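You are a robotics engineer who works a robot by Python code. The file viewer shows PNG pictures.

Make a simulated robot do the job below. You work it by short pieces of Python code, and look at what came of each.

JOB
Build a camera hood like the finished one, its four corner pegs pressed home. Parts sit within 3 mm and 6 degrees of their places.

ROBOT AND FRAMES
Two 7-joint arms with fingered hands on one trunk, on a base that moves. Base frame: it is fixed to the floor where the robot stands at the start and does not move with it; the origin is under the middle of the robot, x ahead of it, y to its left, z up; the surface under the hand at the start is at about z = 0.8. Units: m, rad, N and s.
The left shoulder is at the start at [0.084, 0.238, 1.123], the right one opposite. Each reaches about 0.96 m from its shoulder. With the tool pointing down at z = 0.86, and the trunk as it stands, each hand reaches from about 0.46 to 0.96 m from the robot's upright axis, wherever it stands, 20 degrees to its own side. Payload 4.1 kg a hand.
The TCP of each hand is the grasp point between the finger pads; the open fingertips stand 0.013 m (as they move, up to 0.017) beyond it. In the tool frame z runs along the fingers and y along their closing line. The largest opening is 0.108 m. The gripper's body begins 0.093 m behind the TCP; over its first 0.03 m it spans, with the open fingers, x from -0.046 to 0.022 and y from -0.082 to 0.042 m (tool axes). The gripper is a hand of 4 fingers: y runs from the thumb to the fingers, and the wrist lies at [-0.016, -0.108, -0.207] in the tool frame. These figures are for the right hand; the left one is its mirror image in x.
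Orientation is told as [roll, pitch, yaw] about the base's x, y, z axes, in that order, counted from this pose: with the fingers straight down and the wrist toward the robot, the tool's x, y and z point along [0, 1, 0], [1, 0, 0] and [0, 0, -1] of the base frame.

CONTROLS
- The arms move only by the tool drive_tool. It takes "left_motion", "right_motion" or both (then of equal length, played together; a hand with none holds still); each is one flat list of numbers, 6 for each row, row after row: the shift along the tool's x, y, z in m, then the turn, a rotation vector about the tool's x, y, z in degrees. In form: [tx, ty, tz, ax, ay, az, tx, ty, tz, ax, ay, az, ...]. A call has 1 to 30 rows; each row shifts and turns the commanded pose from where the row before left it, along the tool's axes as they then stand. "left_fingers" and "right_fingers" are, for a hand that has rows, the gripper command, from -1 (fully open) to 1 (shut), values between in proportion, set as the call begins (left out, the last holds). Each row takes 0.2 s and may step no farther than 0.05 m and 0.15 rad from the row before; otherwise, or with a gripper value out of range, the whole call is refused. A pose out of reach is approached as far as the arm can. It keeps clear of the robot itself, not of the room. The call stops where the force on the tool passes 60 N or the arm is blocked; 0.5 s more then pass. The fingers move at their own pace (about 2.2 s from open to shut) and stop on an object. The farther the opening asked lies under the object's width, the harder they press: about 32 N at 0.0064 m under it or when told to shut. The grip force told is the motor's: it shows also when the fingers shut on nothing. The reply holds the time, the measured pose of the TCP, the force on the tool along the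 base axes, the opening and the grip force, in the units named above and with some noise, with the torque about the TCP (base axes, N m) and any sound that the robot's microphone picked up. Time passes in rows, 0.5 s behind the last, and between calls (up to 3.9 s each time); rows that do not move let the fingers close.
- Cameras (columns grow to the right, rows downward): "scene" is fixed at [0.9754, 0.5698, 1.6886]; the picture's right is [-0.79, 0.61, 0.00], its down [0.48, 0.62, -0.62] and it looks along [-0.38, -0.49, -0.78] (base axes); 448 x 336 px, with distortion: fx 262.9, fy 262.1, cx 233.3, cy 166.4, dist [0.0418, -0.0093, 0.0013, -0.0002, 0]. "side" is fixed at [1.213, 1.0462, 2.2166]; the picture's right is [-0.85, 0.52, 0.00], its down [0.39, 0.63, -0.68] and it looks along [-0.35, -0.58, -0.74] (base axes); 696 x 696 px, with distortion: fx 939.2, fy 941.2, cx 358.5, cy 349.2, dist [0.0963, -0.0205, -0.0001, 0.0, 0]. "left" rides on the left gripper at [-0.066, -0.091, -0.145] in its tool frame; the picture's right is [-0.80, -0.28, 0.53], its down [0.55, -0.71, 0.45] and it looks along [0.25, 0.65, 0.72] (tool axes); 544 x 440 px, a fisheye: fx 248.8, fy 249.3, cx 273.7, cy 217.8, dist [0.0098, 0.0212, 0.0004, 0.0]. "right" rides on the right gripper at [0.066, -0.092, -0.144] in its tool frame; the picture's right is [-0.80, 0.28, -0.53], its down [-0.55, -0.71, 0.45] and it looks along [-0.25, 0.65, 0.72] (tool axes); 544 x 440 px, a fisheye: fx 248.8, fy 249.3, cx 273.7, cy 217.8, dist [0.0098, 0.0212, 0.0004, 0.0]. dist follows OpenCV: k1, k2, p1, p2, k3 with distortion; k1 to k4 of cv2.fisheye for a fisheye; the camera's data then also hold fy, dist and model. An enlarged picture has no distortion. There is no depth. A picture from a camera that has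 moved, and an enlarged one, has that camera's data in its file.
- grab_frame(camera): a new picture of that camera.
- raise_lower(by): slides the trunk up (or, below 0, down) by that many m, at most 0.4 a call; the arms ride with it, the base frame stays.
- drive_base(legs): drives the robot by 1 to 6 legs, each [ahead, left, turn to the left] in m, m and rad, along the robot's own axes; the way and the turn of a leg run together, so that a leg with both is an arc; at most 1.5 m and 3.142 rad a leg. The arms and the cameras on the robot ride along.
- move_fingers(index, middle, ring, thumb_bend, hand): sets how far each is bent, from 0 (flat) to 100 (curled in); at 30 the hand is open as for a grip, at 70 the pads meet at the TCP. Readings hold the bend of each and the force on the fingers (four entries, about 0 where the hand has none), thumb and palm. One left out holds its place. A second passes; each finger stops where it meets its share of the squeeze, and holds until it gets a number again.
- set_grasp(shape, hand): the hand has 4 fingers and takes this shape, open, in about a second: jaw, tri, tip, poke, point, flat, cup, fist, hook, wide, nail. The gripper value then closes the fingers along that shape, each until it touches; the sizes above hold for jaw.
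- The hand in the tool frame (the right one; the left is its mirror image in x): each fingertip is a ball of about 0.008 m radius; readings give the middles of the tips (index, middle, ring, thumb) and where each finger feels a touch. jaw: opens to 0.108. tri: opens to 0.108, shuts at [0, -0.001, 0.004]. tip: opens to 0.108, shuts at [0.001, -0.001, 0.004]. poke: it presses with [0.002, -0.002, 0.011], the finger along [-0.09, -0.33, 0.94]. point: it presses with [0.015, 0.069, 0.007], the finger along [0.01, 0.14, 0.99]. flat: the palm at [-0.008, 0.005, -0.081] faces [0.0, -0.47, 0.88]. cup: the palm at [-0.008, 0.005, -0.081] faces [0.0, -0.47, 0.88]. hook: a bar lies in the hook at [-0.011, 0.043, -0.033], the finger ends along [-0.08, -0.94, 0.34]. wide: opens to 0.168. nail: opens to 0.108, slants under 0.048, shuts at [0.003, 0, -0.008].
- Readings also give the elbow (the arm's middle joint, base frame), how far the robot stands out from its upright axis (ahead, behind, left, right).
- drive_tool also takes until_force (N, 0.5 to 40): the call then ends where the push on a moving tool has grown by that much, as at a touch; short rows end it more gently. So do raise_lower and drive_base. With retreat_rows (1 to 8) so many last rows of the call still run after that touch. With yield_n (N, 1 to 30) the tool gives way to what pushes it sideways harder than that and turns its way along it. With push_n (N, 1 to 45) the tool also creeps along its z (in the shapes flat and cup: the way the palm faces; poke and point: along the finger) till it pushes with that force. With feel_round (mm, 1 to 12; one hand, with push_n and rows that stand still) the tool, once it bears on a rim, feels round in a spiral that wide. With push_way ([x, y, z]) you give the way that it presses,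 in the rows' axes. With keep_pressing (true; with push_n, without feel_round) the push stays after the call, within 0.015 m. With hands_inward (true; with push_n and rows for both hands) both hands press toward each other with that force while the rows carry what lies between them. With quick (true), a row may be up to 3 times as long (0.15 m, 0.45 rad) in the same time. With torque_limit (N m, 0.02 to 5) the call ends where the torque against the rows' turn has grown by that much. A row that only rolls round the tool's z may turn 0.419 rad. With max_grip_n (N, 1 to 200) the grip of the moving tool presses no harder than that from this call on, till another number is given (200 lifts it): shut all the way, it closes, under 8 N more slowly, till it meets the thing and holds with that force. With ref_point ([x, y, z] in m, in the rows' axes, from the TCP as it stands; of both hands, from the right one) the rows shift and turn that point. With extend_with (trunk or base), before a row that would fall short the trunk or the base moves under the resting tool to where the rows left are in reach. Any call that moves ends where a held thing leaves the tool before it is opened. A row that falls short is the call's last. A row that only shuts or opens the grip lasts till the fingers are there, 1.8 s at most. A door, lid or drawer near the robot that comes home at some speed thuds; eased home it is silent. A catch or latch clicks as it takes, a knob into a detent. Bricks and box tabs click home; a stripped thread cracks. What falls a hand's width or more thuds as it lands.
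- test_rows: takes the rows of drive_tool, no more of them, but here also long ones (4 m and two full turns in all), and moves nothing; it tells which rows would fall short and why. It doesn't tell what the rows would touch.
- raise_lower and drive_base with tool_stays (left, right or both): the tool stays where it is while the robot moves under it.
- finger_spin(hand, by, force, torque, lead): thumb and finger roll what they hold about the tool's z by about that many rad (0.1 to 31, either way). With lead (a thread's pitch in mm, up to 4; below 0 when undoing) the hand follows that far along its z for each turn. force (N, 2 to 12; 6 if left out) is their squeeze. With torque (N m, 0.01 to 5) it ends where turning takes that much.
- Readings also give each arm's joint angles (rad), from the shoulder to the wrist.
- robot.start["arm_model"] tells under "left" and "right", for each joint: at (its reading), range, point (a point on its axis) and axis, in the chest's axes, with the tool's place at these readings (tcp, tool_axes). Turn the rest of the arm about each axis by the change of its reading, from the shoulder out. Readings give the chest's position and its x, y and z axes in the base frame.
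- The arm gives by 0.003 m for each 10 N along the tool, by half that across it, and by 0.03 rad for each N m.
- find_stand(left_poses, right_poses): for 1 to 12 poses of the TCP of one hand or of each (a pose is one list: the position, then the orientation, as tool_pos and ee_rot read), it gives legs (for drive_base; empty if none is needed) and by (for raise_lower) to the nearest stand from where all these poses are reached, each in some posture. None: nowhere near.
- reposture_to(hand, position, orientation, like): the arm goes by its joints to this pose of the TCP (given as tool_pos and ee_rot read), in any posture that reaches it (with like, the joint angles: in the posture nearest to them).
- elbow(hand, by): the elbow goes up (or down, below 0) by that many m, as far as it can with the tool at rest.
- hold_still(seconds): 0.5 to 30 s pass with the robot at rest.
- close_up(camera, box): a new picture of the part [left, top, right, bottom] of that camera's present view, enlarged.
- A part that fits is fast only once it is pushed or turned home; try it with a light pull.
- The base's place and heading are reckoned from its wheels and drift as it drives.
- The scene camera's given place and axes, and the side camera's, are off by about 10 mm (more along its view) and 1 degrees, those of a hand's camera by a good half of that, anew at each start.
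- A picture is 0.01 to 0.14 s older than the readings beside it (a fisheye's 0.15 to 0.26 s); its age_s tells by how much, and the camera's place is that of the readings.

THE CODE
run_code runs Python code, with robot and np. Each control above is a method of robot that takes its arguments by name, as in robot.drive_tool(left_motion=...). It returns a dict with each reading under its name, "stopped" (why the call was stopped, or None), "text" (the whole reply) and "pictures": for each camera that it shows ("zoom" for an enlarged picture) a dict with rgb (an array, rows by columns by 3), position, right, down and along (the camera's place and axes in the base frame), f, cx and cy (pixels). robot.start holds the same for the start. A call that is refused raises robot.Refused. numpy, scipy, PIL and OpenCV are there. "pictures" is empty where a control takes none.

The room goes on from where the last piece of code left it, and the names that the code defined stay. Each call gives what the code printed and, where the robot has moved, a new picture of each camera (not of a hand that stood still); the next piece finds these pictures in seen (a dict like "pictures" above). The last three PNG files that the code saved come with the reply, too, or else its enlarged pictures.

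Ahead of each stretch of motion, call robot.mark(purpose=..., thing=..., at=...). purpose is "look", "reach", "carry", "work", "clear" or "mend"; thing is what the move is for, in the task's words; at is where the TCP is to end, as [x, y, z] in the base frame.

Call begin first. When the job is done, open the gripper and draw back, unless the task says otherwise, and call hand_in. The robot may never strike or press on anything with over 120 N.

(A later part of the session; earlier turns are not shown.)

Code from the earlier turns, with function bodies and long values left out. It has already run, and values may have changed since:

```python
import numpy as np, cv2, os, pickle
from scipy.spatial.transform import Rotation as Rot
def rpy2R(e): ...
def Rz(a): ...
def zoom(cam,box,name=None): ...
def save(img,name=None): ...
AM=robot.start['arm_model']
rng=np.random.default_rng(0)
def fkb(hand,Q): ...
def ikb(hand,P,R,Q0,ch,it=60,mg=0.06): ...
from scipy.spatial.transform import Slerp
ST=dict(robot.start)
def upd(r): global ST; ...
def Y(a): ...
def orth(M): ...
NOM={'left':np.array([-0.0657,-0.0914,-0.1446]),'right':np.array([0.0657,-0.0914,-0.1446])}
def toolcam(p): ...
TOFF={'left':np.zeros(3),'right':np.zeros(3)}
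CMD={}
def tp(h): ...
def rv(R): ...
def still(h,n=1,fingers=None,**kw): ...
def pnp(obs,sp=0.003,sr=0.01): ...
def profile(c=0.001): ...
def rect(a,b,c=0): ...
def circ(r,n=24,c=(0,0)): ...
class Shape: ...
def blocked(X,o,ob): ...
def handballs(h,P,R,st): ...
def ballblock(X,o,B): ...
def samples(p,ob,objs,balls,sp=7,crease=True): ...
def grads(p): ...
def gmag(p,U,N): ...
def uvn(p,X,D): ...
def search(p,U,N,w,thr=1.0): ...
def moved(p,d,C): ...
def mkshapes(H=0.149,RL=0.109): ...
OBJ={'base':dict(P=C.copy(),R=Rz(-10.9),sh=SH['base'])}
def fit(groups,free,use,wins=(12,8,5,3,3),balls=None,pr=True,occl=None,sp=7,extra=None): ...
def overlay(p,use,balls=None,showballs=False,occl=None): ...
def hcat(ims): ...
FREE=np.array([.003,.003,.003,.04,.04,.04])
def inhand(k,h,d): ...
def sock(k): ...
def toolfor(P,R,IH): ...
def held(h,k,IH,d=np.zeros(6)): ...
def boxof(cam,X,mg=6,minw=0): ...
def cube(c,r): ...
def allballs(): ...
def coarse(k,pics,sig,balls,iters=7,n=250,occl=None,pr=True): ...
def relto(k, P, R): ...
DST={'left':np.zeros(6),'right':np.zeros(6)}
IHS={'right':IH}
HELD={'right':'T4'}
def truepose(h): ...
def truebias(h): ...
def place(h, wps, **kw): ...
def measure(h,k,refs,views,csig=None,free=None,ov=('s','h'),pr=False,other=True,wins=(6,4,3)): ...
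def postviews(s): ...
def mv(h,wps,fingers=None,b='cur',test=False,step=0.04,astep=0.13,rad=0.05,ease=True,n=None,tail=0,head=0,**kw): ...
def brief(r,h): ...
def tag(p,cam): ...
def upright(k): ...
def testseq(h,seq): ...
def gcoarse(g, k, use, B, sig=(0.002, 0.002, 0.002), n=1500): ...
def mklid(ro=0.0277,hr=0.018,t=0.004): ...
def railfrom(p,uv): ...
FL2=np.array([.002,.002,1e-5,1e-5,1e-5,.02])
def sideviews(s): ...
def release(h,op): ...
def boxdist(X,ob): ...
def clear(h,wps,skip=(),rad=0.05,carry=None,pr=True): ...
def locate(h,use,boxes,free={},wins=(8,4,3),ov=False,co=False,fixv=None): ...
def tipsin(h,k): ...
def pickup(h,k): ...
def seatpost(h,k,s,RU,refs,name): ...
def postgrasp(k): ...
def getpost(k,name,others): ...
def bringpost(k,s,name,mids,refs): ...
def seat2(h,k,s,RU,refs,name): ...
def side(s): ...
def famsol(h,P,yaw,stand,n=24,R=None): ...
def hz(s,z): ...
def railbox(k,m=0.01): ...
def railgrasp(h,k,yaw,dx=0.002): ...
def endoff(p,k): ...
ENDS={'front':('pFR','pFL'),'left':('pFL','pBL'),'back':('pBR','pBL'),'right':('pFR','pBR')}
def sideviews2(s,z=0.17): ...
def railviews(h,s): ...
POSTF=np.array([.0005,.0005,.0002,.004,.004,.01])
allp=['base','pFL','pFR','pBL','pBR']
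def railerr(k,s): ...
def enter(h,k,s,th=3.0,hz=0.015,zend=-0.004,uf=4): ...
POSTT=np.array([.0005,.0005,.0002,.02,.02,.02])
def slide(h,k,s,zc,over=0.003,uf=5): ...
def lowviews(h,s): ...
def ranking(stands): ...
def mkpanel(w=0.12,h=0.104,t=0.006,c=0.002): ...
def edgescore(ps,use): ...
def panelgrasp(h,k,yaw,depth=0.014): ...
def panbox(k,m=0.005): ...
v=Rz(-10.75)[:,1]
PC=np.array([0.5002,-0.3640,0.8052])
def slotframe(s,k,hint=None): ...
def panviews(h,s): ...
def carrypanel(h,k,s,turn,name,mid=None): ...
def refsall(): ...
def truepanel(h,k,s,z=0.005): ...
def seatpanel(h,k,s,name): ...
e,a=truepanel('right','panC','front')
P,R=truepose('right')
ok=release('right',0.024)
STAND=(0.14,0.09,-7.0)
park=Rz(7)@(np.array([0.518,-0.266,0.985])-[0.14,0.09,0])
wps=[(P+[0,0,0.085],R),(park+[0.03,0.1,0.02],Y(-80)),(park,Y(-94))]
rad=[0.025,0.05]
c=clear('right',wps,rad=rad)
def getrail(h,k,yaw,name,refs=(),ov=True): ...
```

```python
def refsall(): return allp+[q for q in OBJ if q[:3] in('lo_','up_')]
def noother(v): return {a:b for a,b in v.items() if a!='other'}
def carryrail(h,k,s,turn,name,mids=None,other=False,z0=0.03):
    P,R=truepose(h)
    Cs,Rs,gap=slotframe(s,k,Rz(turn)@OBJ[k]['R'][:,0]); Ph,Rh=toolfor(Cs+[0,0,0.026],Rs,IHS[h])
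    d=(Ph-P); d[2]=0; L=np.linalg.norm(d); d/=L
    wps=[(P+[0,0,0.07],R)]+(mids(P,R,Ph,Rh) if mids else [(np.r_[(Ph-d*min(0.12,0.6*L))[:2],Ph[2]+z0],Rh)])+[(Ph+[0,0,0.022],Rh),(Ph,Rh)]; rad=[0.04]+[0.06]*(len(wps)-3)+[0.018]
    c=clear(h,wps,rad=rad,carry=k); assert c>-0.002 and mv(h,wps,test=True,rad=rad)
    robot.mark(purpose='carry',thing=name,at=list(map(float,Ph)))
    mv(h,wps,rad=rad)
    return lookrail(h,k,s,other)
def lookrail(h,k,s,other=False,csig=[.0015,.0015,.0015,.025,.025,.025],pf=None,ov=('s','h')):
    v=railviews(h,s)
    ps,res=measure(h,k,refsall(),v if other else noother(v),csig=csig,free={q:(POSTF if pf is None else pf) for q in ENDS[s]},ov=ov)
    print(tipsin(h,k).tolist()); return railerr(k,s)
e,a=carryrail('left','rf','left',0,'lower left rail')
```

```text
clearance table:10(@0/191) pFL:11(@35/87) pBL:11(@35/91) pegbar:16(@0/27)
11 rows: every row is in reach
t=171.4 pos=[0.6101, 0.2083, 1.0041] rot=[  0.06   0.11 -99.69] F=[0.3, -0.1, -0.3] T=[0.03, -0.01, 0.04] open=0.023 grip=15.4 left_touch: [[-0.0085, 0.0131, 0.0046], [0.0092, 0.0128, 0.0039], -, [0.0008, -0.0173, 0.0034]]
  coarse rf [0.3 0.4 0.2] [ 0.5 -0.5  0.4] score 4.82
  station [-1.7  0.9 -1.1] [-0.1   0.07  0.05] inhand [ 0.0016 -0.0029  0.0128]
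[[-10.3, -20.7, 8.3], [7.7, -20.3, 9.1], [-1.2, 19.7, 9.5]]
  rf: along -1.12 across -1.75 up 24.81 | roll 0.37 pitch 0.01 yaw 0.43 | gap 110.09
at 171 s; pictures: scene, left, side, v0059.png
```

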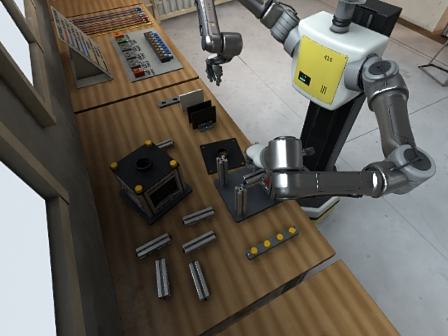

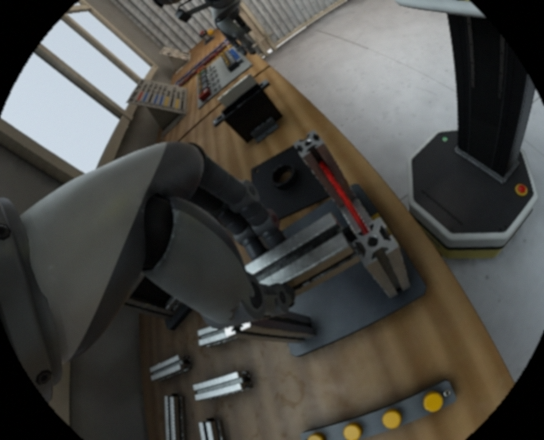

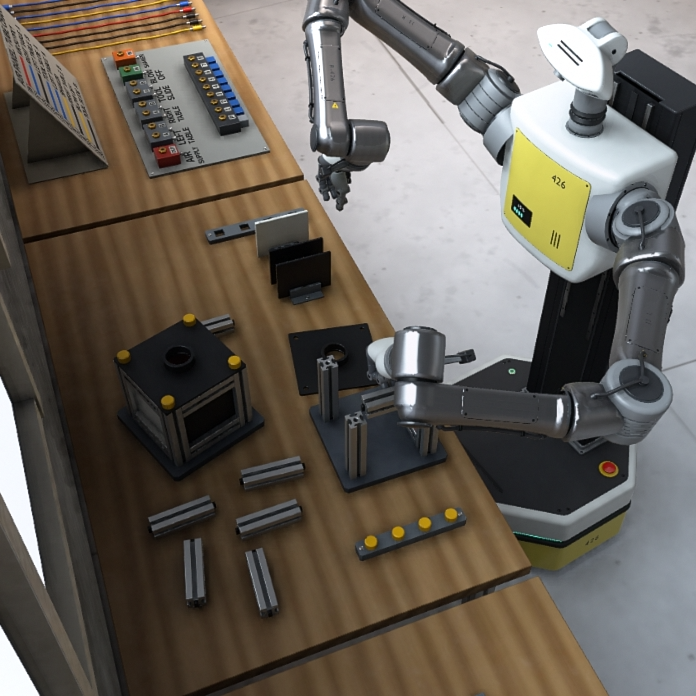

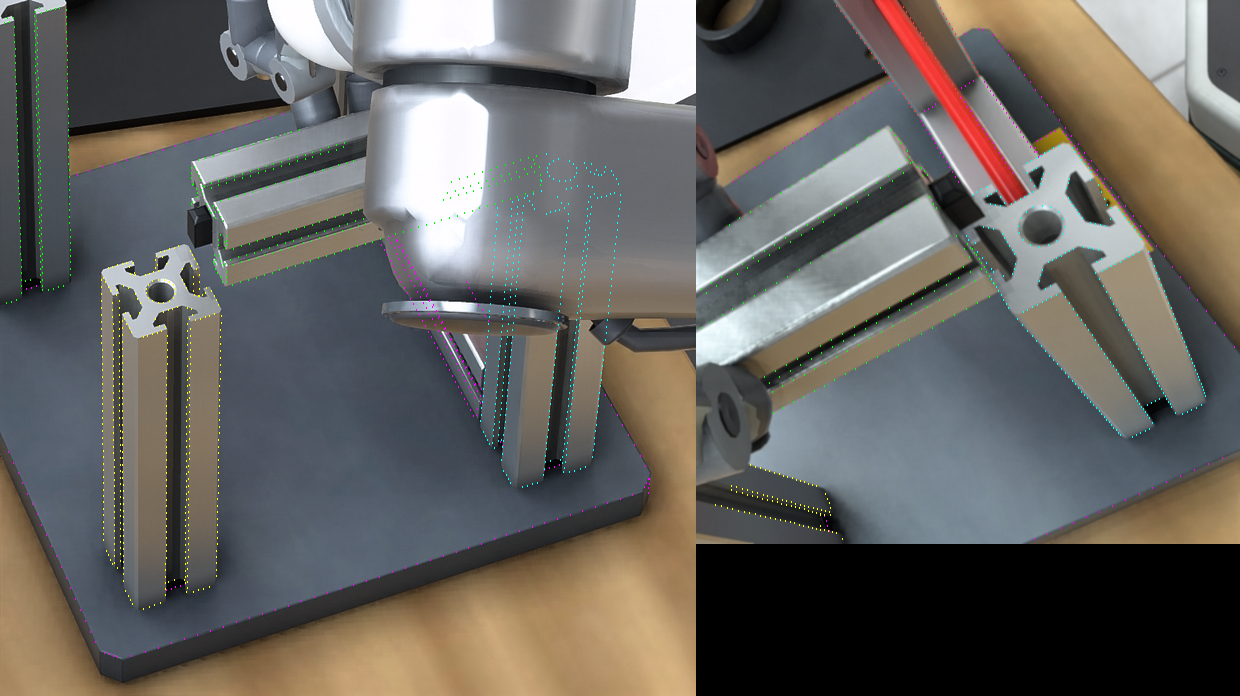

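```python
def chest(st): return np.array(st['chest position']),orth(np.array(st['chest axes']).T)
def armballs(h,q,cp,cR):
    P,A,pts,axs=fkb(h,np.array([q],float)); pts=pts[0]@cR.T+cp; axs=axs[0]@cR.T
    e=pts[4]+axs[4]*((pts[5]-pts[4])@axs[4]); d=e-pts[5]; d/=np.linalg.norm(d); out=[]
    for a,b,r,n in [(pts[5]+d*0.0,pts[5]+d*0.075,0.052,4),(pts[5],pts[6],0.048,3),(e,pts[4],0.048,10),(pts[4],pts[3],0.06,5),(pts[3],pts[1],0.058,10)]:
        for t in np.linspace(0,1,n): out.append(np.r_[a+(b-a)*t,r])
    return np.array(out)
def allballs():
    out=[]
    for h in ['left','right']:
        out+=[handballs(h,*truepose(h),ST)[:-14],armballs(h,ST[h+'_joint angles'],*chest(ST))]
    return np.vstack(out)
def armclear(h,P,R,pr=True):
    # the forearm at a nearby pose, in the posture nearest to the present one
    cp,cR=chest(ST); q=np.array(ST[h+'_joint angles']); P0,R0_=truepose(h); f=fkb(h,q[None])[0][0]@cR.T+cp; off=P0-f
    for t in np.linspace(0,1,6)[1:]:
        q=ikb(h,cR.T@(P0+(P-P0)*t-off-cp),cR.T@Slerp([0,1],Rot.from_matrix([R0_,R]))(t).as_matrix(),q[None],np.zeros(3),it=8)[0][0]
    Bq=armballs(h,q,cp+off,cR); d={k:float((boxdist(Bq[:,:3],ob)-Bq[:,3]).min()) for k,ob in OBJ.items() if k!=HELD.get(h)}
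    s=sorted(d.items(),key=lambda v:v[1])[:2]
    if pr: print('  arm clearance',[(k,round(v*1000)) for k,v in s],'q',np.round(q,2))
    return s[0][1]
def seatrail(h,k,s,name,zc=0.8314,other=False):
    Cs,Rs,gap=slotframe(s,k); Pe,Re=toolfor(np.r_[Cs[:2],zc],Rs,IHS[h])
    assert armclear(h,Pe,Re)>0.01
    robot.mark(purpose='work',thing=name,at=list(map(float,Pe)))
    r=enter(h,k,s)
    if r['stopped']: lookrail(h,k,s,other,pf=POSTT); return False
    e,a=lookrail(h,k,s,other,csig=[.001,.001,.001,.015,.015,.015],pf=POSTT,ov=None)
    if abs(e[2]+4)>2.5 or np.abs(a).max()>2.5: return False
    r=slide(h,k,s,zc)
    v=lowviews(h,s) if zc<0.9 else railviews(h,s)
    ps,res=measure(h,k,refsall(),v if other else noother(v),csig=[.001,.001,.001,.015,.015,.015],free={q:POSTT for q in ENDS[s]})
    e,a=railerr(k,s); print(tipsin(h,k).tolist())
    return abs(OBJ[k]['P'][2]-zc)<0.001
ok=seatrail('left','rf','left','lower left rail'); print(ok)
```

```text
arm clearance [('pBL', 35), ('pFL', 51)] q [ 0.99  0.98 -0.98  1.33 -1.15  1.32  1.79]
  rf: along -1.12 across -1.75 up 24.81 | roll 0.37 pitch 0.01 yaw 0.43 | gap 110.09
t=174.3 pos=[0.6125, 0.2113, 0.9761] rot=[   0.06   -0.29 -100.1 ] F=[-0.5, 0.0, -0.7] T=[0.0, -0.01, 0.0] open=0.0232 grip=14.8 left_touch: [[-0.009, 0.013, 0.0036], [0.0099, 0.0125, 0.0035], -, [0.0011, -0.0165, 0.0035]]
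  coarse rf [-0.7 -0.3 -0.5] [ 0.1 -0.6 -0.2] score 5.35
  station [-2.  -0.9 -1.2] [-0.11  0.12  0.06] inhand [ 0.0008 -0.0027  0.0133]
[[-9.4, -20.7, 8.7], [8.5, -20.1, 9.6], [-0.6, 19.8, 10.2]]
  rf: along -0.24 across -0.17 up -3.87 | roll -0.45 pitch 0.44 yaw -0.59 | gap 110.24
  clearance pBL:7(@13/74) base:13(@13/24) table:26(@13/24) pFL:30(@12/72)
t=180.6 pos=[0.6118, 0.2111, 0.8465] rot=[  0.74   0.23 -99.58] F=[-1.7, 1.2, 1.1] T=[-0.03, 0.02, -0.01] open=0.0231 grip=15.3 left_touch: [[-0.0101, 0.0119, 0.004], [0.0095, 0.0135, 0.004], -, [0.0013, -0.0172, 0.003]] stopped in row 27 (left hand): the force on the tool changed by as much as was asked; the commanded pose now lies on the row's line, as far along as t
  coarse rf [ 0.  -0.7 -0.2] [-0.  -0.5  0. ] score 4.91
  station [-0.8 -0.8 -2. ] [ 0.11 -0.11 -0.05] inhand [ 0.0007 -0.003   0.0128]
  rf: along 0.49 across 0.08 up -133.69 | roll -0.60 pitch 0.49 yaw -0.35 | gap 110.42
[[-10.1, -20.9, 8.2], [8.5, -20.5, 8.9], [-0.7, 19.4, 10.0]]
True
at 181 s; pictures: scene, left, side, v0060.png
```

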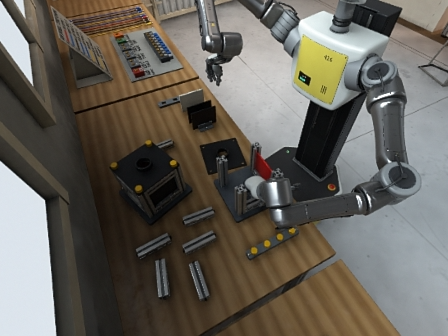

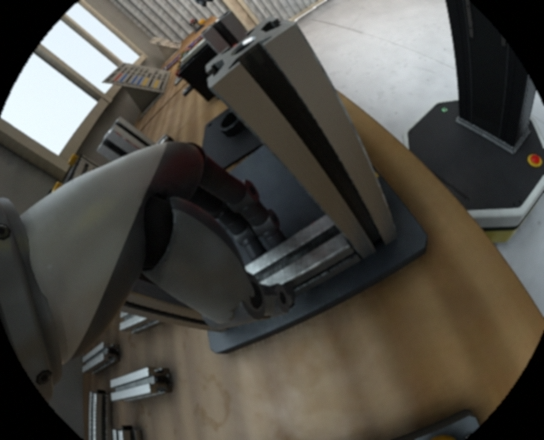

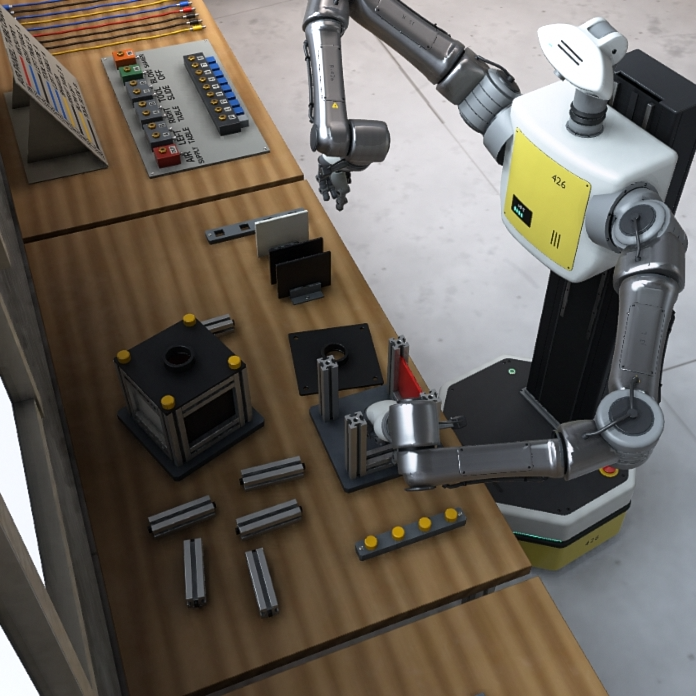

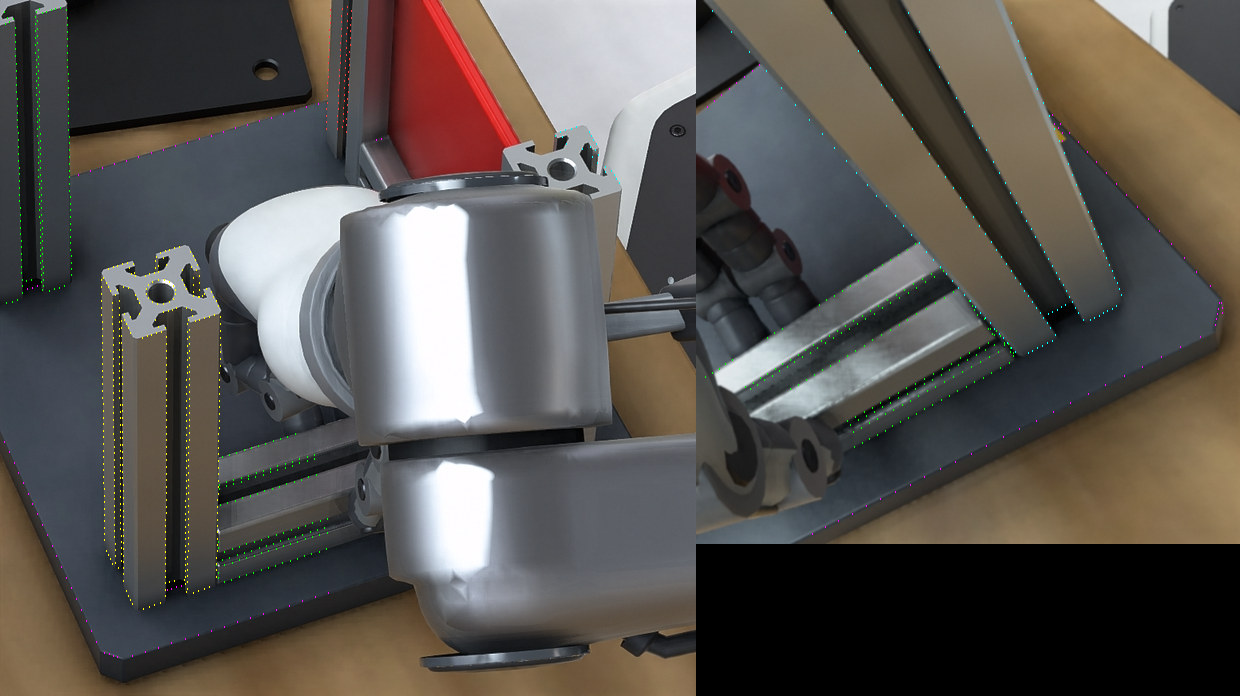

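```python
P,R=truepose('left')
robot.mark(purpose='clear',thing='lower left rail',at=list(map(float,P+[0,0,0.17])))
ok=release('left',0.046); assert ok
HELD.pop('left'); OBJ['lo_left']=OBJ.pop('rf')
wps=[(P+[0,0,0.165],R),(P+[0.02,-0.01,0.175],Y(-98))]
c=clear('left',wps,rad=0.015); assert c>0.002 and mv('left',wps,test=True,rad=0.015,step=0.03)
mv('left',wps,rad=0.015,step=0.03)
print(ST['left_elbow'],ST['right_elbow'],ST['robot x, y, heading'])
old=dict(ST)
th=np.radians(STAND[2])
# a leg is an arc: the way given along the robot's turning axes
a=np.sin(th)/th; b=(1-np.cos(th))/th; leg=np.linalg.solve(np.array([[a,-b],[b,a]]),STAND[:2]); print(leg)
robot.mark(purpose='reach',thing='far rails',at=list(map(float,OBJ['ra']['P']+[0,0,0.06])))
r=upd(robot.drive_base(legs=[[float(leg[0]),float(leg[1]),float(th)]])); brief(r,'left'); brief(r,'right'); print(r['robot x, y, heading'],r['chest position'])
```

```text
t=182.8 pos=[0.6125, 0.2098, 0.8459] rot=[  0.74   0.23 -99.58] F=[-0.3, 0.5, -1.0] T=[0.0, -0.01, -0.01] open=0.0458 grip=0.0 left_mean force: [-0.36, 0.21, 0.19]
  released True [0.1, 0.0, 0.0, 0.0, 0.0, 0.0]
  clearance lo_left:3(@0/0) pBL:8(@0/73) base:25(@0/24) pFL:30(@0/72)
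8 rows: every row is in reach
t=184.8 pos=[0.6331, 0.202, 1.0203] rot=[ -0.52   0.11 -97.75] F=[0.3, 0.5, 0.1] T=[0.0, 0.0, -0.02] open=0.0458 grip=0.0
[0.3892, 0.4741, 1.1358] [0.3035, -0.4682, 1.3596] [0.0005, 0.0015, -0.0]
[0.1343 0.0984]
t=186.9 pos=[0.7903, 0.2148, 1.0208] rot=[  -0.29    0.23 -104.79] F=[0.4, -0.6, 0.1] T=[0.04, -0.01, 0.0] open=0.0458 grip=0.0
t=186.9 pos=[0.5143, -0.2669, 0.9864] rot=[  -0.06   -0.11 -100.96] F=[0.1, -0.1, 0.3] T=[0.01, 0.01, -0.04] open=0.0262 grip=0.1
[0.1425, 0.0913, -0.116] [0.1426, 0.0894, 1.1198]
at 187 s; pictures: scene, right, left, side
```

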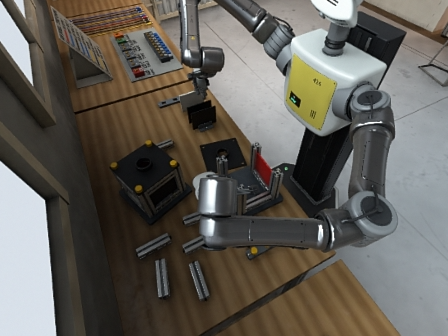

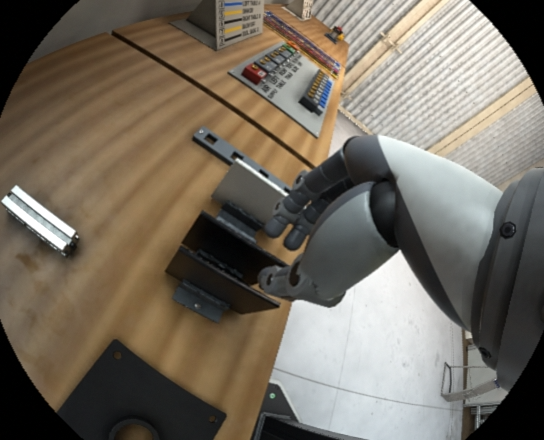

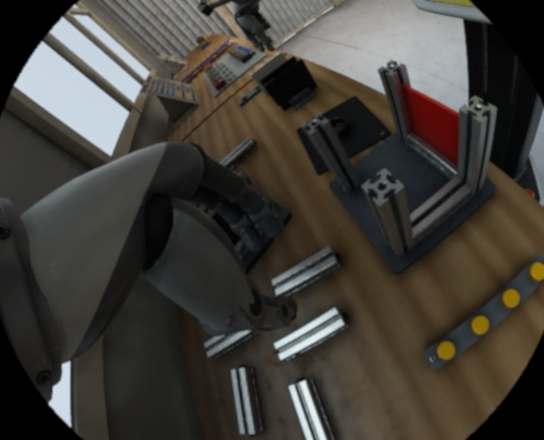

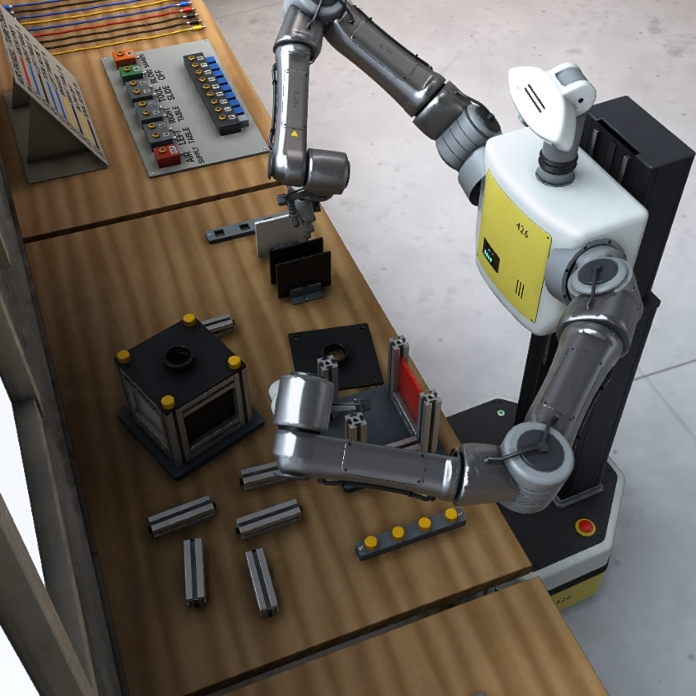

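```python
WT=[np.zeros(3),np.eye(3)]
def pose(h,st=None):
    st=st or ST; return WT[1]@np.array(st[h+'_tool_pos'])+WT[0],WT[1]@rpy2R(st[h+'_ee_rot'])
def chest(st): return WT[1]@np.array(st['chest position'])+WT[0],WT[1]@orth(np.array(st['chest axes']).T)
def tag(p,cam):
    p=dict(p); p['cam']=cam
    if cam in NOM:
        for k in ['right','down','along']: p[k]=WT[1]@np.array(p[k])
        P,R=toolcam(p); p['position']=pose(cam)[0]+R@(NOM[cam]-TOFF[cam])
    return p
def ridecmd(old):
    x0,y0,t0_=old['robot x, y, heading']; x1,y1,t1=ST['robot x, y, heading']; Q=Rz(np.degrees(t1-t0_))
    a=WT[1]@np.array([x0,y0,0])+WT[0]; b=WT[1]@np.array([x1,y1,0])+WT[0]
    for h in CMD: CMD[h]=(Q@(CMD[h][0]-a)+b,Q@CMD[h][1]); print(h,'reading-cmd',np.round((pose(h)[0]-CMD[h][0])*1000,1),np.round(rv(pose(h)[1]@CMD[h][1].T),2))
ridecmd(old)
print({k:robot.grab_frame(camera='side')['pictures']['side'][k] for k in ['position','along']})
DST['left']=np.zeros(6); DST['right']=np.zeros(6)
B=allballs(); BIG=np.array([.01,.01,.003,.004,.004,.02])
gl={'h':([zoom('left',[320,55,505,275]),zoom('left',[260,235,365,370])],tp('left')[0],BIG,np.zeros(6))}
ul=refsall()+['ra','rb']
gcoarse(gl,'h',ul,B,sig=(.006,.006,.002),n=3000)
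ps,res=fit(gl,{},ul,wins=(10,6,4,3),balls=B); dl=res['h']
gr={'h':([zoom('right',[0,175,95,265]),zoom('right',[50,330,240,440])],tp('right')[0],BIG,np.zeros(6))}
gcoarse(gr,'h',['rh','lid'],B,sig=(.006,.006,.002),n=3000)
ps2,res=fit(gr,{},['rh','lid'],wins=(10,6,4,3),balls=B); dr=res['h']
save(hcat([overlay(ps['h'][0],ul,B),overlay(ps2['h'][1],['lid'],B),overlay(ps2['h'][0],['rh'],B)]))
```

```text
left reading-cmd [-2.6 -3.1  1.3] [ 0.32 -0.22 -0.28]
right reading-cmd [-8.2 -4.2  1.9] [ 0.24  0.27 -0.43]
{'position': array([1.213 , 1.0462, 2.2166]), 'along': array([-0.3545, -0.5755, -0.7369])}
  gcoarse [ 0.7 -0.2 -0.7] 4.80
  h d [ 0.89 -0.2  -0.62] [-0.08 -0.06 -0.14] sd [0.26 0.23 0.23] [0.07 0.07 0.03]
   h0/base:63/66~1.1 h0/pFL:229/253~0.5 h0/pFR:122/132~0.5 h0/pBL:159/163~0.5 h0/pBR:103/108~0.8 h0/lo_front:66/71~0.9 h0/lo_left:170/176~0.5 h0/ra:43/51~0.6 h1/pBL:34/35~0.3 h1/ra:261/266~0.8 h1/rb:287/300~1.1
  gcoarse [ 0.7  0.4 -0.5] 5.30
  h d [ 0.24  0.84 -0.42] [-0.17 -0.13  0.05] sd [0.5  0.65 0.61] [0.17 0.14 0.06]
   h0/rh:298/342~0.4 h1/rh:20/22~0.6 h1/lid:107/107~0.3
at 187 s; pictures: v0061.png
```

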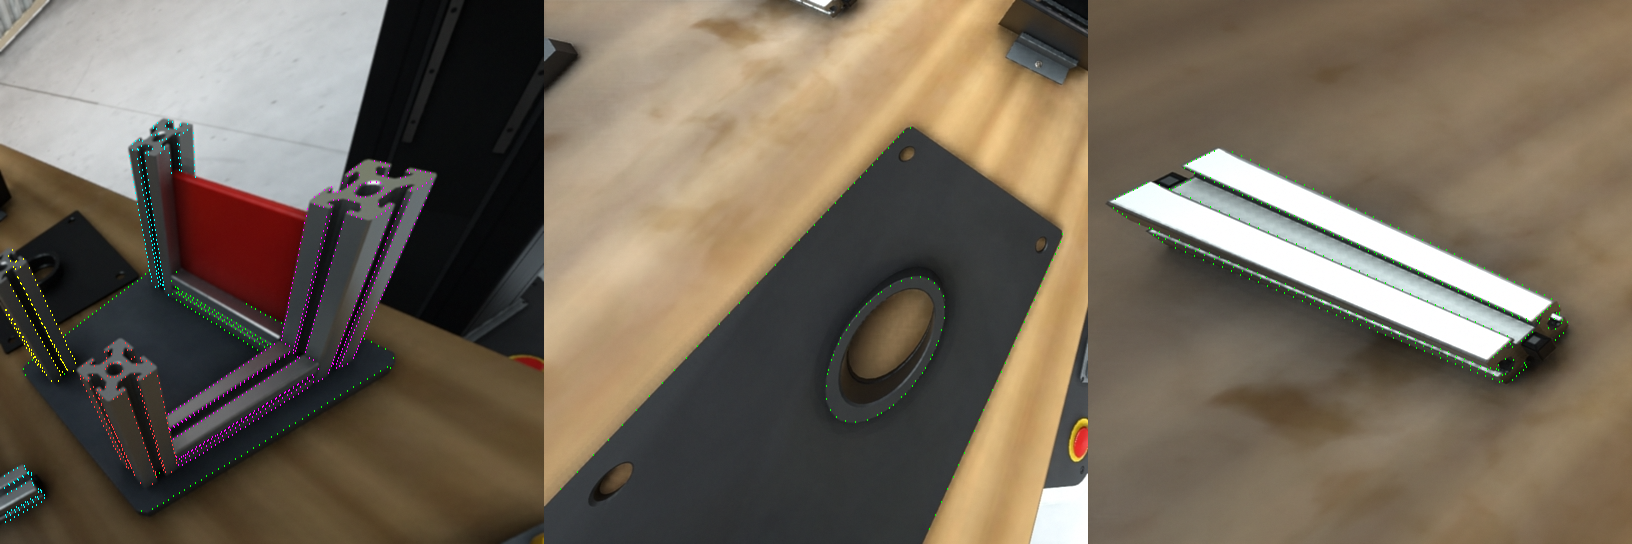

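```python
WT[0]=np.array([0.0018,0.0007,0]); DST['left']=dl-np.r_[WT[0],0,0,0]; DST['right']=dr-np.r_[WT[0],0,0,0]
CMD['right']=(pose('right')[0],Rz(-0.3)@CMD['right'][1]); CMD['left']=(pose('left')[0],Rz(-0.15)@CMD['left'][1])
def postures(h,P,R,n=150):
    cp,cR=chest(ST); lo,hi=np.array(AM[h]['range']).T; q0=np.array(ST[h+'_joint angles'])
    Q0=q0+rng.normal(0,1,(n,7))*[.7,.6,.9,.3,.6,.1,1.2]; Qs,e,pts=ikb(h,cR.T@(P-cp+[0,0,0.006]),cR.T@R,Q0,np.zeros(3),it=50)
    ok=(e<7e-4)&(Qs[:,5]*np.sign(q0[5])>0.1); Qs=Qs[ok]; out=[]
    for q in Qs[np.argsort(pts[ok][:,3,2])][::max(1,len(Qs)//7)]:
        Bq=armballs(h,q,cp-[0,0,0.006],cR); d={k:float((boxdist(Bq[:,:3],ob)-Bq[:,3]).min()) for k,ob in OBJ.items() if k!=HELD.get(h)}; k=min(d,key=d.get)
        print('   elbow',np.round(Bq[21,:3],2),k,round(d[k]*1000),np.round(q,2))
for nm,P,y in [('right',hz('right',0.845),-101),('back',hz('back',0.845),-11),('back2',hz('back',0.845),-191)]:
    print(nm); armclear('left',P,Y(y)); postures('left',P,Y(y))
print('right hand, right side / back'); postures('right',hz('right',0.845),Y(-101)); print(); postures('right',hz('back',0.845),Y(-11))
```

```text
right
  arm clearance [('pBL', 13), ('pBR', 35)] q [ 1.06  0.91 -1.12  1.97 -1.51  0.98  2.64]
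   elbow [0.48 0.36 0.81] pBL -15 [ 0.54  0.27 -0.23  1.96 -2.02  1.91  2.45]
   elbow [0.54 0.47 0.92] pBL 3 [ 0.75  0.67 -0.65  1.95 -1.72  1.41  2.61]
   elbow [0.56 0.5  0.98] pBL 12 [ 0.9   0.81 -0.88  1.95 -1.61  1.19  2.63]
   elbow [0.57 0.51 1.02] pBL 12 [ 1.02  0.88 -1.05  1.96 -1.53  1.04  2.63]
   elbow [0.59 0.51 1.08] pBL 11 [ 1.19  0.95 -1.29  1.96 -1.43  0.85  2.61]
   elbow [0.59 0.5  1.13] pBL 10 [ 1.34  0.98 -1.5   1.97 -1.33  0.7   2.57]
   elbow [0.6  0.48 1.18] pBL 6 [ 1.52  0.98 -1.75  1.98 -1.18  0.53  2.47]
   elbow [0.6  0.45 1.25] pBL -5 [ 1.77  0.93 -2.14  2.03 -0.73  0.26  2.09]
back
  arm clearance [('pFL', 8), ('pn_front', 33)] q [ 2.03  0.76 -2.48  2.41  0.39 -0.94  2.51]
   elbow [0.57 0.5  0.99] pFL 28 [ 0.93  0.82 -0.82  2.19 -2.42  1.68 -1.95]
   elbow [0.6  0.49 1.11] pFL 28 [ 1.27  0.94 -1.23  2.18 -2.3   1.45 -1.68]
   elbow [0.6  0.47 1.18] pFL 28 [ 1.52  0.95 -1.53  2.17 -2.26  1.28 -1.5 ]
   elbow [0.61 0.46 1.2 ] pFL 28 [ 1.58  0.94 -1.6   2.17 -2.25  1.24 -1.46]
   elbow [0.61 0.44 1.24] pFL 28 [ 1.73  0.91 -1.78  2.17 -2.24  1.14 -1.35]
   elbow [0.6  0.41 1.28] pFL 28 [ 1.87  0.85 -1.95  2.16 -2.24  1.04 -1.23]
   elbow [0.56 0.24 1.38] pFL 28 [ 2.27  0.47 -2.43  2.17 -2.39  0.67 -0.63]
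back2
  arm clearance [('pBR', 35), ('pBL', 39)] q [ 1.22  0.63 -1.18  1.35 -1.28  1.92  0.93]
   elbow [0.62 0.39 1.04] pBR 35 [ 1.21  0.61 -1.15  1.33 -1.29  1.95  0.93]
   elbow [0.62 0.39 1.04] pBR 35 [ 1.21  0.61 -1.15  1.33 -1.29  1.95  0.93]
   elbow [0.62 0.39 1.05] pBR 35 [ 1.22  0.62 -1.17  1.33 -1.28  1.93  0.93]
   elbow [0.63 0.39 1.06] pBR 35 [ 1.25  0.63 -1.23  1.33 -1.24  1.9   0.91]
   elbow [0.63 0.39 1.09] pBR 35 [ 1.34  0.66 -1.39  1.34 -1.14  1.8   0.88]
   elbow [0.63 0.39 1.13] pBR 35 [ 1.46  0.69 -1.59  1.36 -1.    1.68  0.81]
   elbow [0.64 0.38 1.17] pBR 35 [ 1.58  0.68 -1.8   1.37 -0.87  1.57  0.74]
   elbow [0.63 0.33 1.25] pBR 35 [ 1.85  0.6  -2.27  1.43 -0.51  1.35  0.49]
right hand, right side / back
   elbow [ 0.59 -0.14  1.13] pFL 29 [ 1.61  0.23 -1.54  1.51 -1.48  1.95  0.08]
   elbow [ 0.59 -0.13  1.16] pFL 29 [ 1.7   0.23 -1.64  1.51 -1.4   1.85  0.07]
   elbow [ 0.58 -0.11  1.2 ] pFL 29 [ 1.82  0.22 -1.78  1.51 -1.27  1.71  0.04]
   elbow [ 0.57 -0.09  1.23] pFL 29 [ 1.91  0.2  -1.89  1.52 -1.17  1.6  -0.  ]
   elbow [ 0.56 -0.08  1.25] pFL 29 [ 1.98  0.18 -1.97  1.53 -1.1   1.52 -0.04]
   elbow [ 0.55 -0.06  1.28] pFL 29 [ 2.08  0.14 -2.09  1.54 -0.98  1.41 -0.1 ]
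   elbow [ 0.54 -0.04  1.3 ] pFL 29 [ 2.15  0.1  -2.18  1.55 -0.88  1.33 -0.16]
   elbow [0.47 0.05 1.33] pFL 29 [ 2.41 -0.08 -2.48  1.6  -0.47  1.08 -0.45]

   elbow [ 0.56 -0.2   1.01] pFR 28 [ 1.23  0.27 -1.04  1.81 -2.53  1.88 -1.63]
   elbow [ 0.58 -0.17  1.19] pFR 28 [ 1.73  0.35 -1.58  1.75 -2.09  1.43 -1.21]
   elbow [ 0.57 -0.14  1.24] pFR 28 [ 1.87  0.32 -1.73  1.74 -1.99  1.28 -1.13]
   elbow [ 0.56 -0.12  1.27] pFR 28 [ 1.97  0.29 -1.84  1.73 -1.93  1.17 -1.08]
   elbow [ 0.55 -0.09  1.29] pFR 28 [ 2.06  0.25 -1.94  1.72 -1.86  1.06 -1.04]
   elbow [ 0.54 -0.07  1.31] pFR 28 [ 2.13  0.21 -2.01  1.72 -1.81  0.97 -1.01]
   elbow [ 0.52 -0.04  1.33] pFR 28 [ 2.24  0.15 -2.13  1.71 -1.73  0.83 -0.97]
   elbow [0.43 0.08 1.35] pFR 28 [ 2.54 -0.13 -2.48  1.7  -1.35  0.35 -1.  ]
at 187 s; pictures: none, as the robot has not moved
```

```python
def gp(k,y,dz=0): G,R=railgrasp('left',k,y); return (G+[0,0,dz],R)
print('a->back lower'); testseq('left',[gp('ra',-105,0.05),gp('ra',-105),gp('ra',-105,0.15),(hz('back',1.03),Y(-191)),(hz('back',0.845),Y(-191)),(hz('back',1.03),Y(-191)),gp('rb',-100,0.1),gp('rb',-100)])
print('e->left'); testseq('left',[gp('re',-15,0.05),gp('re',-15),gp('re',-15,0.12),(hz('left',1.03),Y(-101)),(hz('left',0.96),Y(-101))])
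print('d->right'); testseq('left',[gp('rd',-22,0.05),gp('rd',-22),gp('rd',-22,0.12),(hz('right',1.03),Y(-101)),(hz('right',0.96),Y(-101))])
print('b->front'); testseq('left',[gp('rb',-100,0.05),gp('rb',-100),gp('rb',-100,0.2),(hz('front',1.03),Y(-191)),(hz('front',0.96),Y(-191))])
print('e->back -11'); testseq('left',[gp('re',-15,0.05),gp('re',-15),gp('re',-15,0.12),(hz('back',1.03),Y(-11)),(hz('back',0.845),Y(-11))])
print('c'); testseq('left',[gp('rc',-97,0.05),gp('rc',-97)])
Gh,Rh=railgrasp('right','rh',-99)
print('right: h->right lower'); testseq('right',[(Gh+[0,0,0.1],Rh),(Gh,Rh),(Gh+[-0.05,0,0.2],Rh),(hz('right',1.03),Y(-101)),(hz('right',0.845),Y(-101)),(hz('right',1.03),Y(-101))])
GA,RA_=panelgrasp('right','panA',-101)
print('right: panel->left'); testseq('right',[(GA,RA_),(GA+[0,0,0.18],RA_),(hz('left',1.09),Y(-101)),(hz('left',0.93),Y(-101)),(hz('left',1.02),Y(-101))])
```

```text
a->back lower
every row is in reach
e->left
every row is in reach
d->right
every row is in reach
b->front
every row is in reach
e->back -11
left hand would fall short: row 4, 5 (row 4: joint 5, 6, 7 at its end (1 is at the shoulder); short by 0.233 m and 0.052 rad; another posture of the arm reaches the last pose; with extend_with the robot looks for a place from which the rows are in reach)
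c
left hand would fall short: row 1, 2 (row 1: joint 4 at its end (1 is at the shoulder); short by 0.063 m and 0.035 rad; no clear posture reaches the last pose from here; it does with the base 0.1 m ahead and 0.0 to the left; it does with the tool turned by [-0.07, -0.524, 0.0] rad about the base axes; with extend_with the robot looks for a place from which the rows are in reach)
right: h->right lower
every row is in reach
right: panel->left
right hand would fall short: row 3, 4 (row 3: the arm would meet the robot's body; short by 0.048 m and 0.0 rad; another posture of the arm reaches the last pose; with extend_with the robot looks for a place from which the rows are in reach)
at 187 s; pictures: scene, side
```

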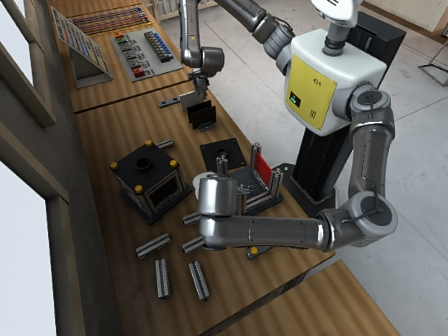

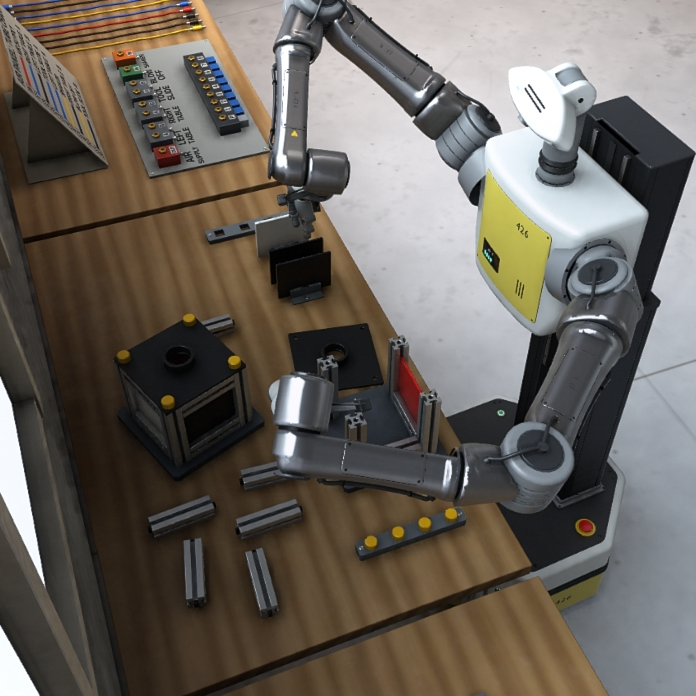

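```python
OBJ['model']['sh']=Shape().prism(rect(0.085,0.085),0,0.153,edges=False).prism(rect(0.102,0.102,0.006),-0.014,0,caps=(0,1)).prism(circ(0.028,12),0.153,0.172,edges=False)
for sx in(-1,1):
    for sy in(-1,1): OBJ['model']['sh'].prism(circ(0.011,8,(0.07*sx,0.07*sy)),0.153,0.166,edges=False)
def hover(h,G,RG,name,wps0=(),dz=0.05,rad=None,fingers=None,**kw):
    wps=list(wps0)+[(G+[0,0,dz+0.03],RG),(G+[0,0,dz],RG)]; rad=rad or [0.04]*(len(wps)-2)+[0.025]
    c=clear(h,wps,rad=rad); assert c>0.002 and mv(h,wps,test=True,rad=rad,**kw)
    assert armclear(h,G,RG)>0.008
    robot.mark(purpose='reach',thing=name,at=list(map(float,G)))
    mv(h,wps,rad=rad,fingers=fingers,**kw)
G,RG=railgrasp('left','ra',-105)
hover('left',G,RG,'lower back rail',dz=0.045)
getrail('left','ra',-105,'lower back rail',refs=['rb'],ov=False)
e,a=carryrail('left','ra','back',-86,'lower back rail',mids=lambda P,R,Ph,Rh:[(np.r_[0.76,0.135,1.02],Y(-165))])
print(ST['left_joint angles'],ST['left_elbow'])
```

```text
clearance ra:33(@17/24) rb:52(@17/0) table:60(@17/24) model:65(@17/53)
7 rows: every row is in reach
  arm clearance [('pBL', 102), ('re', 110)] q [ 1.11  0.74 -1.06  1.12 -1.2   1.27  1.85]
t=188.7 pos=[0.8072, 0.1241, 0.8727] rot=[  -0.46    0.   -105.37] F=[1.4, -0.3, 0.1] T=[0.0, -0.02, -0.01] open=0.0458 grip=0.0
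  gcoarse [-0.2 -1.2  4.4] 4.78
  station [-0.2 -0.9  4.5] to go [  0.7   0.3 -46.4]
t=190.0 pos=[0.8101, 0.1259, 0.8287] rot=[   0.17    0.23 -104.68] F=[0.0, 0.0, 0.6] T=[-0.04, 0.03, -0.01] open=0.0458 grip=0.0
t=191.9 pos=[0.8102, 0.1261, 0.8287] rot=[   0.17    0.23 -104.68] F=[0.5, -0.3, -0.2] T=[0.0, -0.01, 0.02] open=0.0245 grip=15.2 left_mean force: [-0.01, 0.12, 0.05] left_touch: [[-0.0085, 0.0139, 0.0042], [0.0101, 0.0142, 0.0037], -, [0.0013, -0.016, 0.0023]]
[[  9.2  21.3   7. ]
 [ -9.4  21.1   8.3]
 [  0.4 -19.5   8.9]] [8.5, 5.6, 0.0, 0.0, 14.0, 0.0]
  clearance table:10(@0/87) pBL:11(@47/191) pBR:11(@47/87) rb:39(@0/5)
16 rows: every row is in reach
t=195.6 pos=[0.6638, 0.1313, 1.0034] rot=[  0.29   0.52 169.94] F=[1.2, -0.5, -0.6] T=[-0.02, 0.03, 0.02] open=0.0238 grip=15.2 left_touch: [[-0.009, 0.0143, 0.0045], [0.0096, 0.0142, 0.0045], -, [0.001, -0.0154, 0.004]]
  coarse ra [0.1 0.3 0. ] [-1.   0.4  0.1] score 4.88
  station [-0.9 -0.4 -0.6] [-0.13 -0.19 -0.15] inhand [ 0.0009 -0.0018  0.0116]
[[9.0, 21.3, 7.4], [-8.4, 19.9, 7.9], [0.1, -19.6, 8.6]]
  ra: along -0.98 across 0.73 up 25.88 | roll -0.82 pitch 1.44 yaw 0.06 | gap 110.38
[1.676, 0.792, -1.538, 1.431, -0.82, 1.822, 0.908] [0.6219, 0.3987, 1.2228]
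at 196 s; pictures: scene, left, side, v0062.png
```

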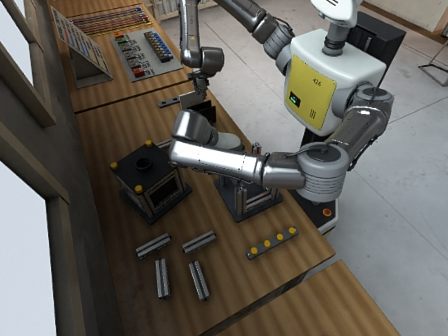

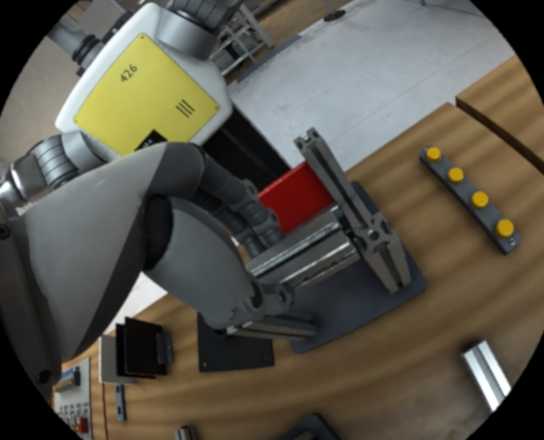

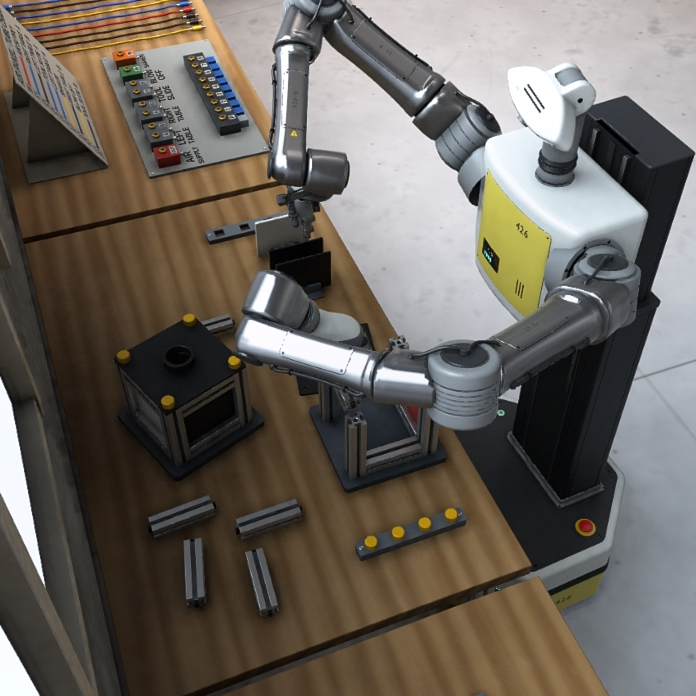

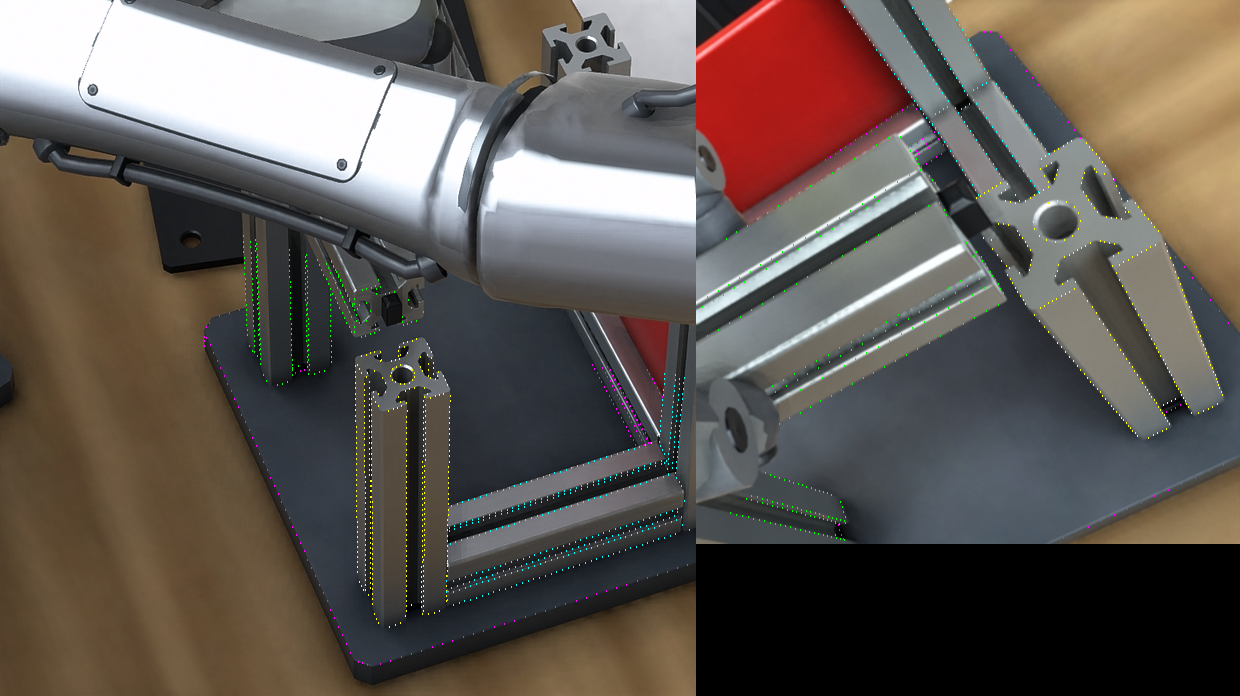

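```python
ok=seatrail('left','ra','back','lower back rail'); print(ok,ST['left_joint angles'],ST['left_elbow'])
```

```text
arm clearance [('pBR', 32), ('pBL', 54)] q [ 1.48  0.69 -1.64  1.38 -0.98  1.65  0.83]
  ra: along -0.98 across 0.73 up 25.88 | roll -0.82 pitch 1.44 yaw 0.06 | gap 110.38
t=198.3 pos=[0.6657, 0.1327, 0.9726] rot=[ -1.09  -0.17 169.82] F=[-0.4, -0.5, -0.4] T=[0.0, 0.01, -0.03] open=0.0245 grip=15.5 left_touch: [[-0.0094, 0.0144, 0.0039], [0.0098, 0.0133, 0.0042], -, [0.0007, -0.0159, 0.0031]]
  coarse ra [0.9 0.1 0.9] [ 1.   0.4 -0.4] score 4.86
  station [-1.9 -1.1 -0.4] [ 0.03  0.   -0.12] inhand [ 0.0009 -0.0022  0.0109]
[[8.9, 21.8, 6.5], [-8.5, 20.2, 7.3], [0.3, -19.1, 7.9]]
  ra: along -0.03 across -0.19 up -4.06 | roll 0.11 pitch -0.94 yaw -0.35 | gap 110.16
  clearance pBR:5(@13/74) base:11(@13/24) table:24(@13/24) pBL:31(@13/72)
t=204.5 pos=[0.6647, 0.1322, 0.8436] rot=[ -0.4   -0.17 170.05] F=[-0.9, -1.3, 0.9] T=[-0.02, 0.02, 0.03] open=0.0245 grip=14.8 left_touch: [[-0.0094, 0.0136, 0.0046], [0.0093, 0.0142, 0.0039], -, [0.0013, -0.017, 0.0031]] stopped in row 27 (left hand): the force on the tool changed by as much as was asked; the commanded pose now lies on the row's line, as far along as t
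  coarse ra [0.7 0.5 0. ] [ 0.7  0.5 -0.2] score 4.77
  station [-1.5 -0.1 -1.3] [-0.07 -0.03 -0.  ] inhand [-0.0001 -0.0017  0.0119]
  ra: along 1.80 across 0.52 up -135.08 | roll -0.34 pitch -0.76 yaw -0.66 | gap 110.60
[[8.4, 20.0, 7.8], [-9.5, 19.7, 8.6], [-0.5, -19.7, 8.9]]
False [1.466, 0.698, -1.618, 1.382, -0.991, 1.649, 0.831] [0.6355, 0.3904, 1.1347]
at 204 s; pictures: scene, left, side, v0063.png
```

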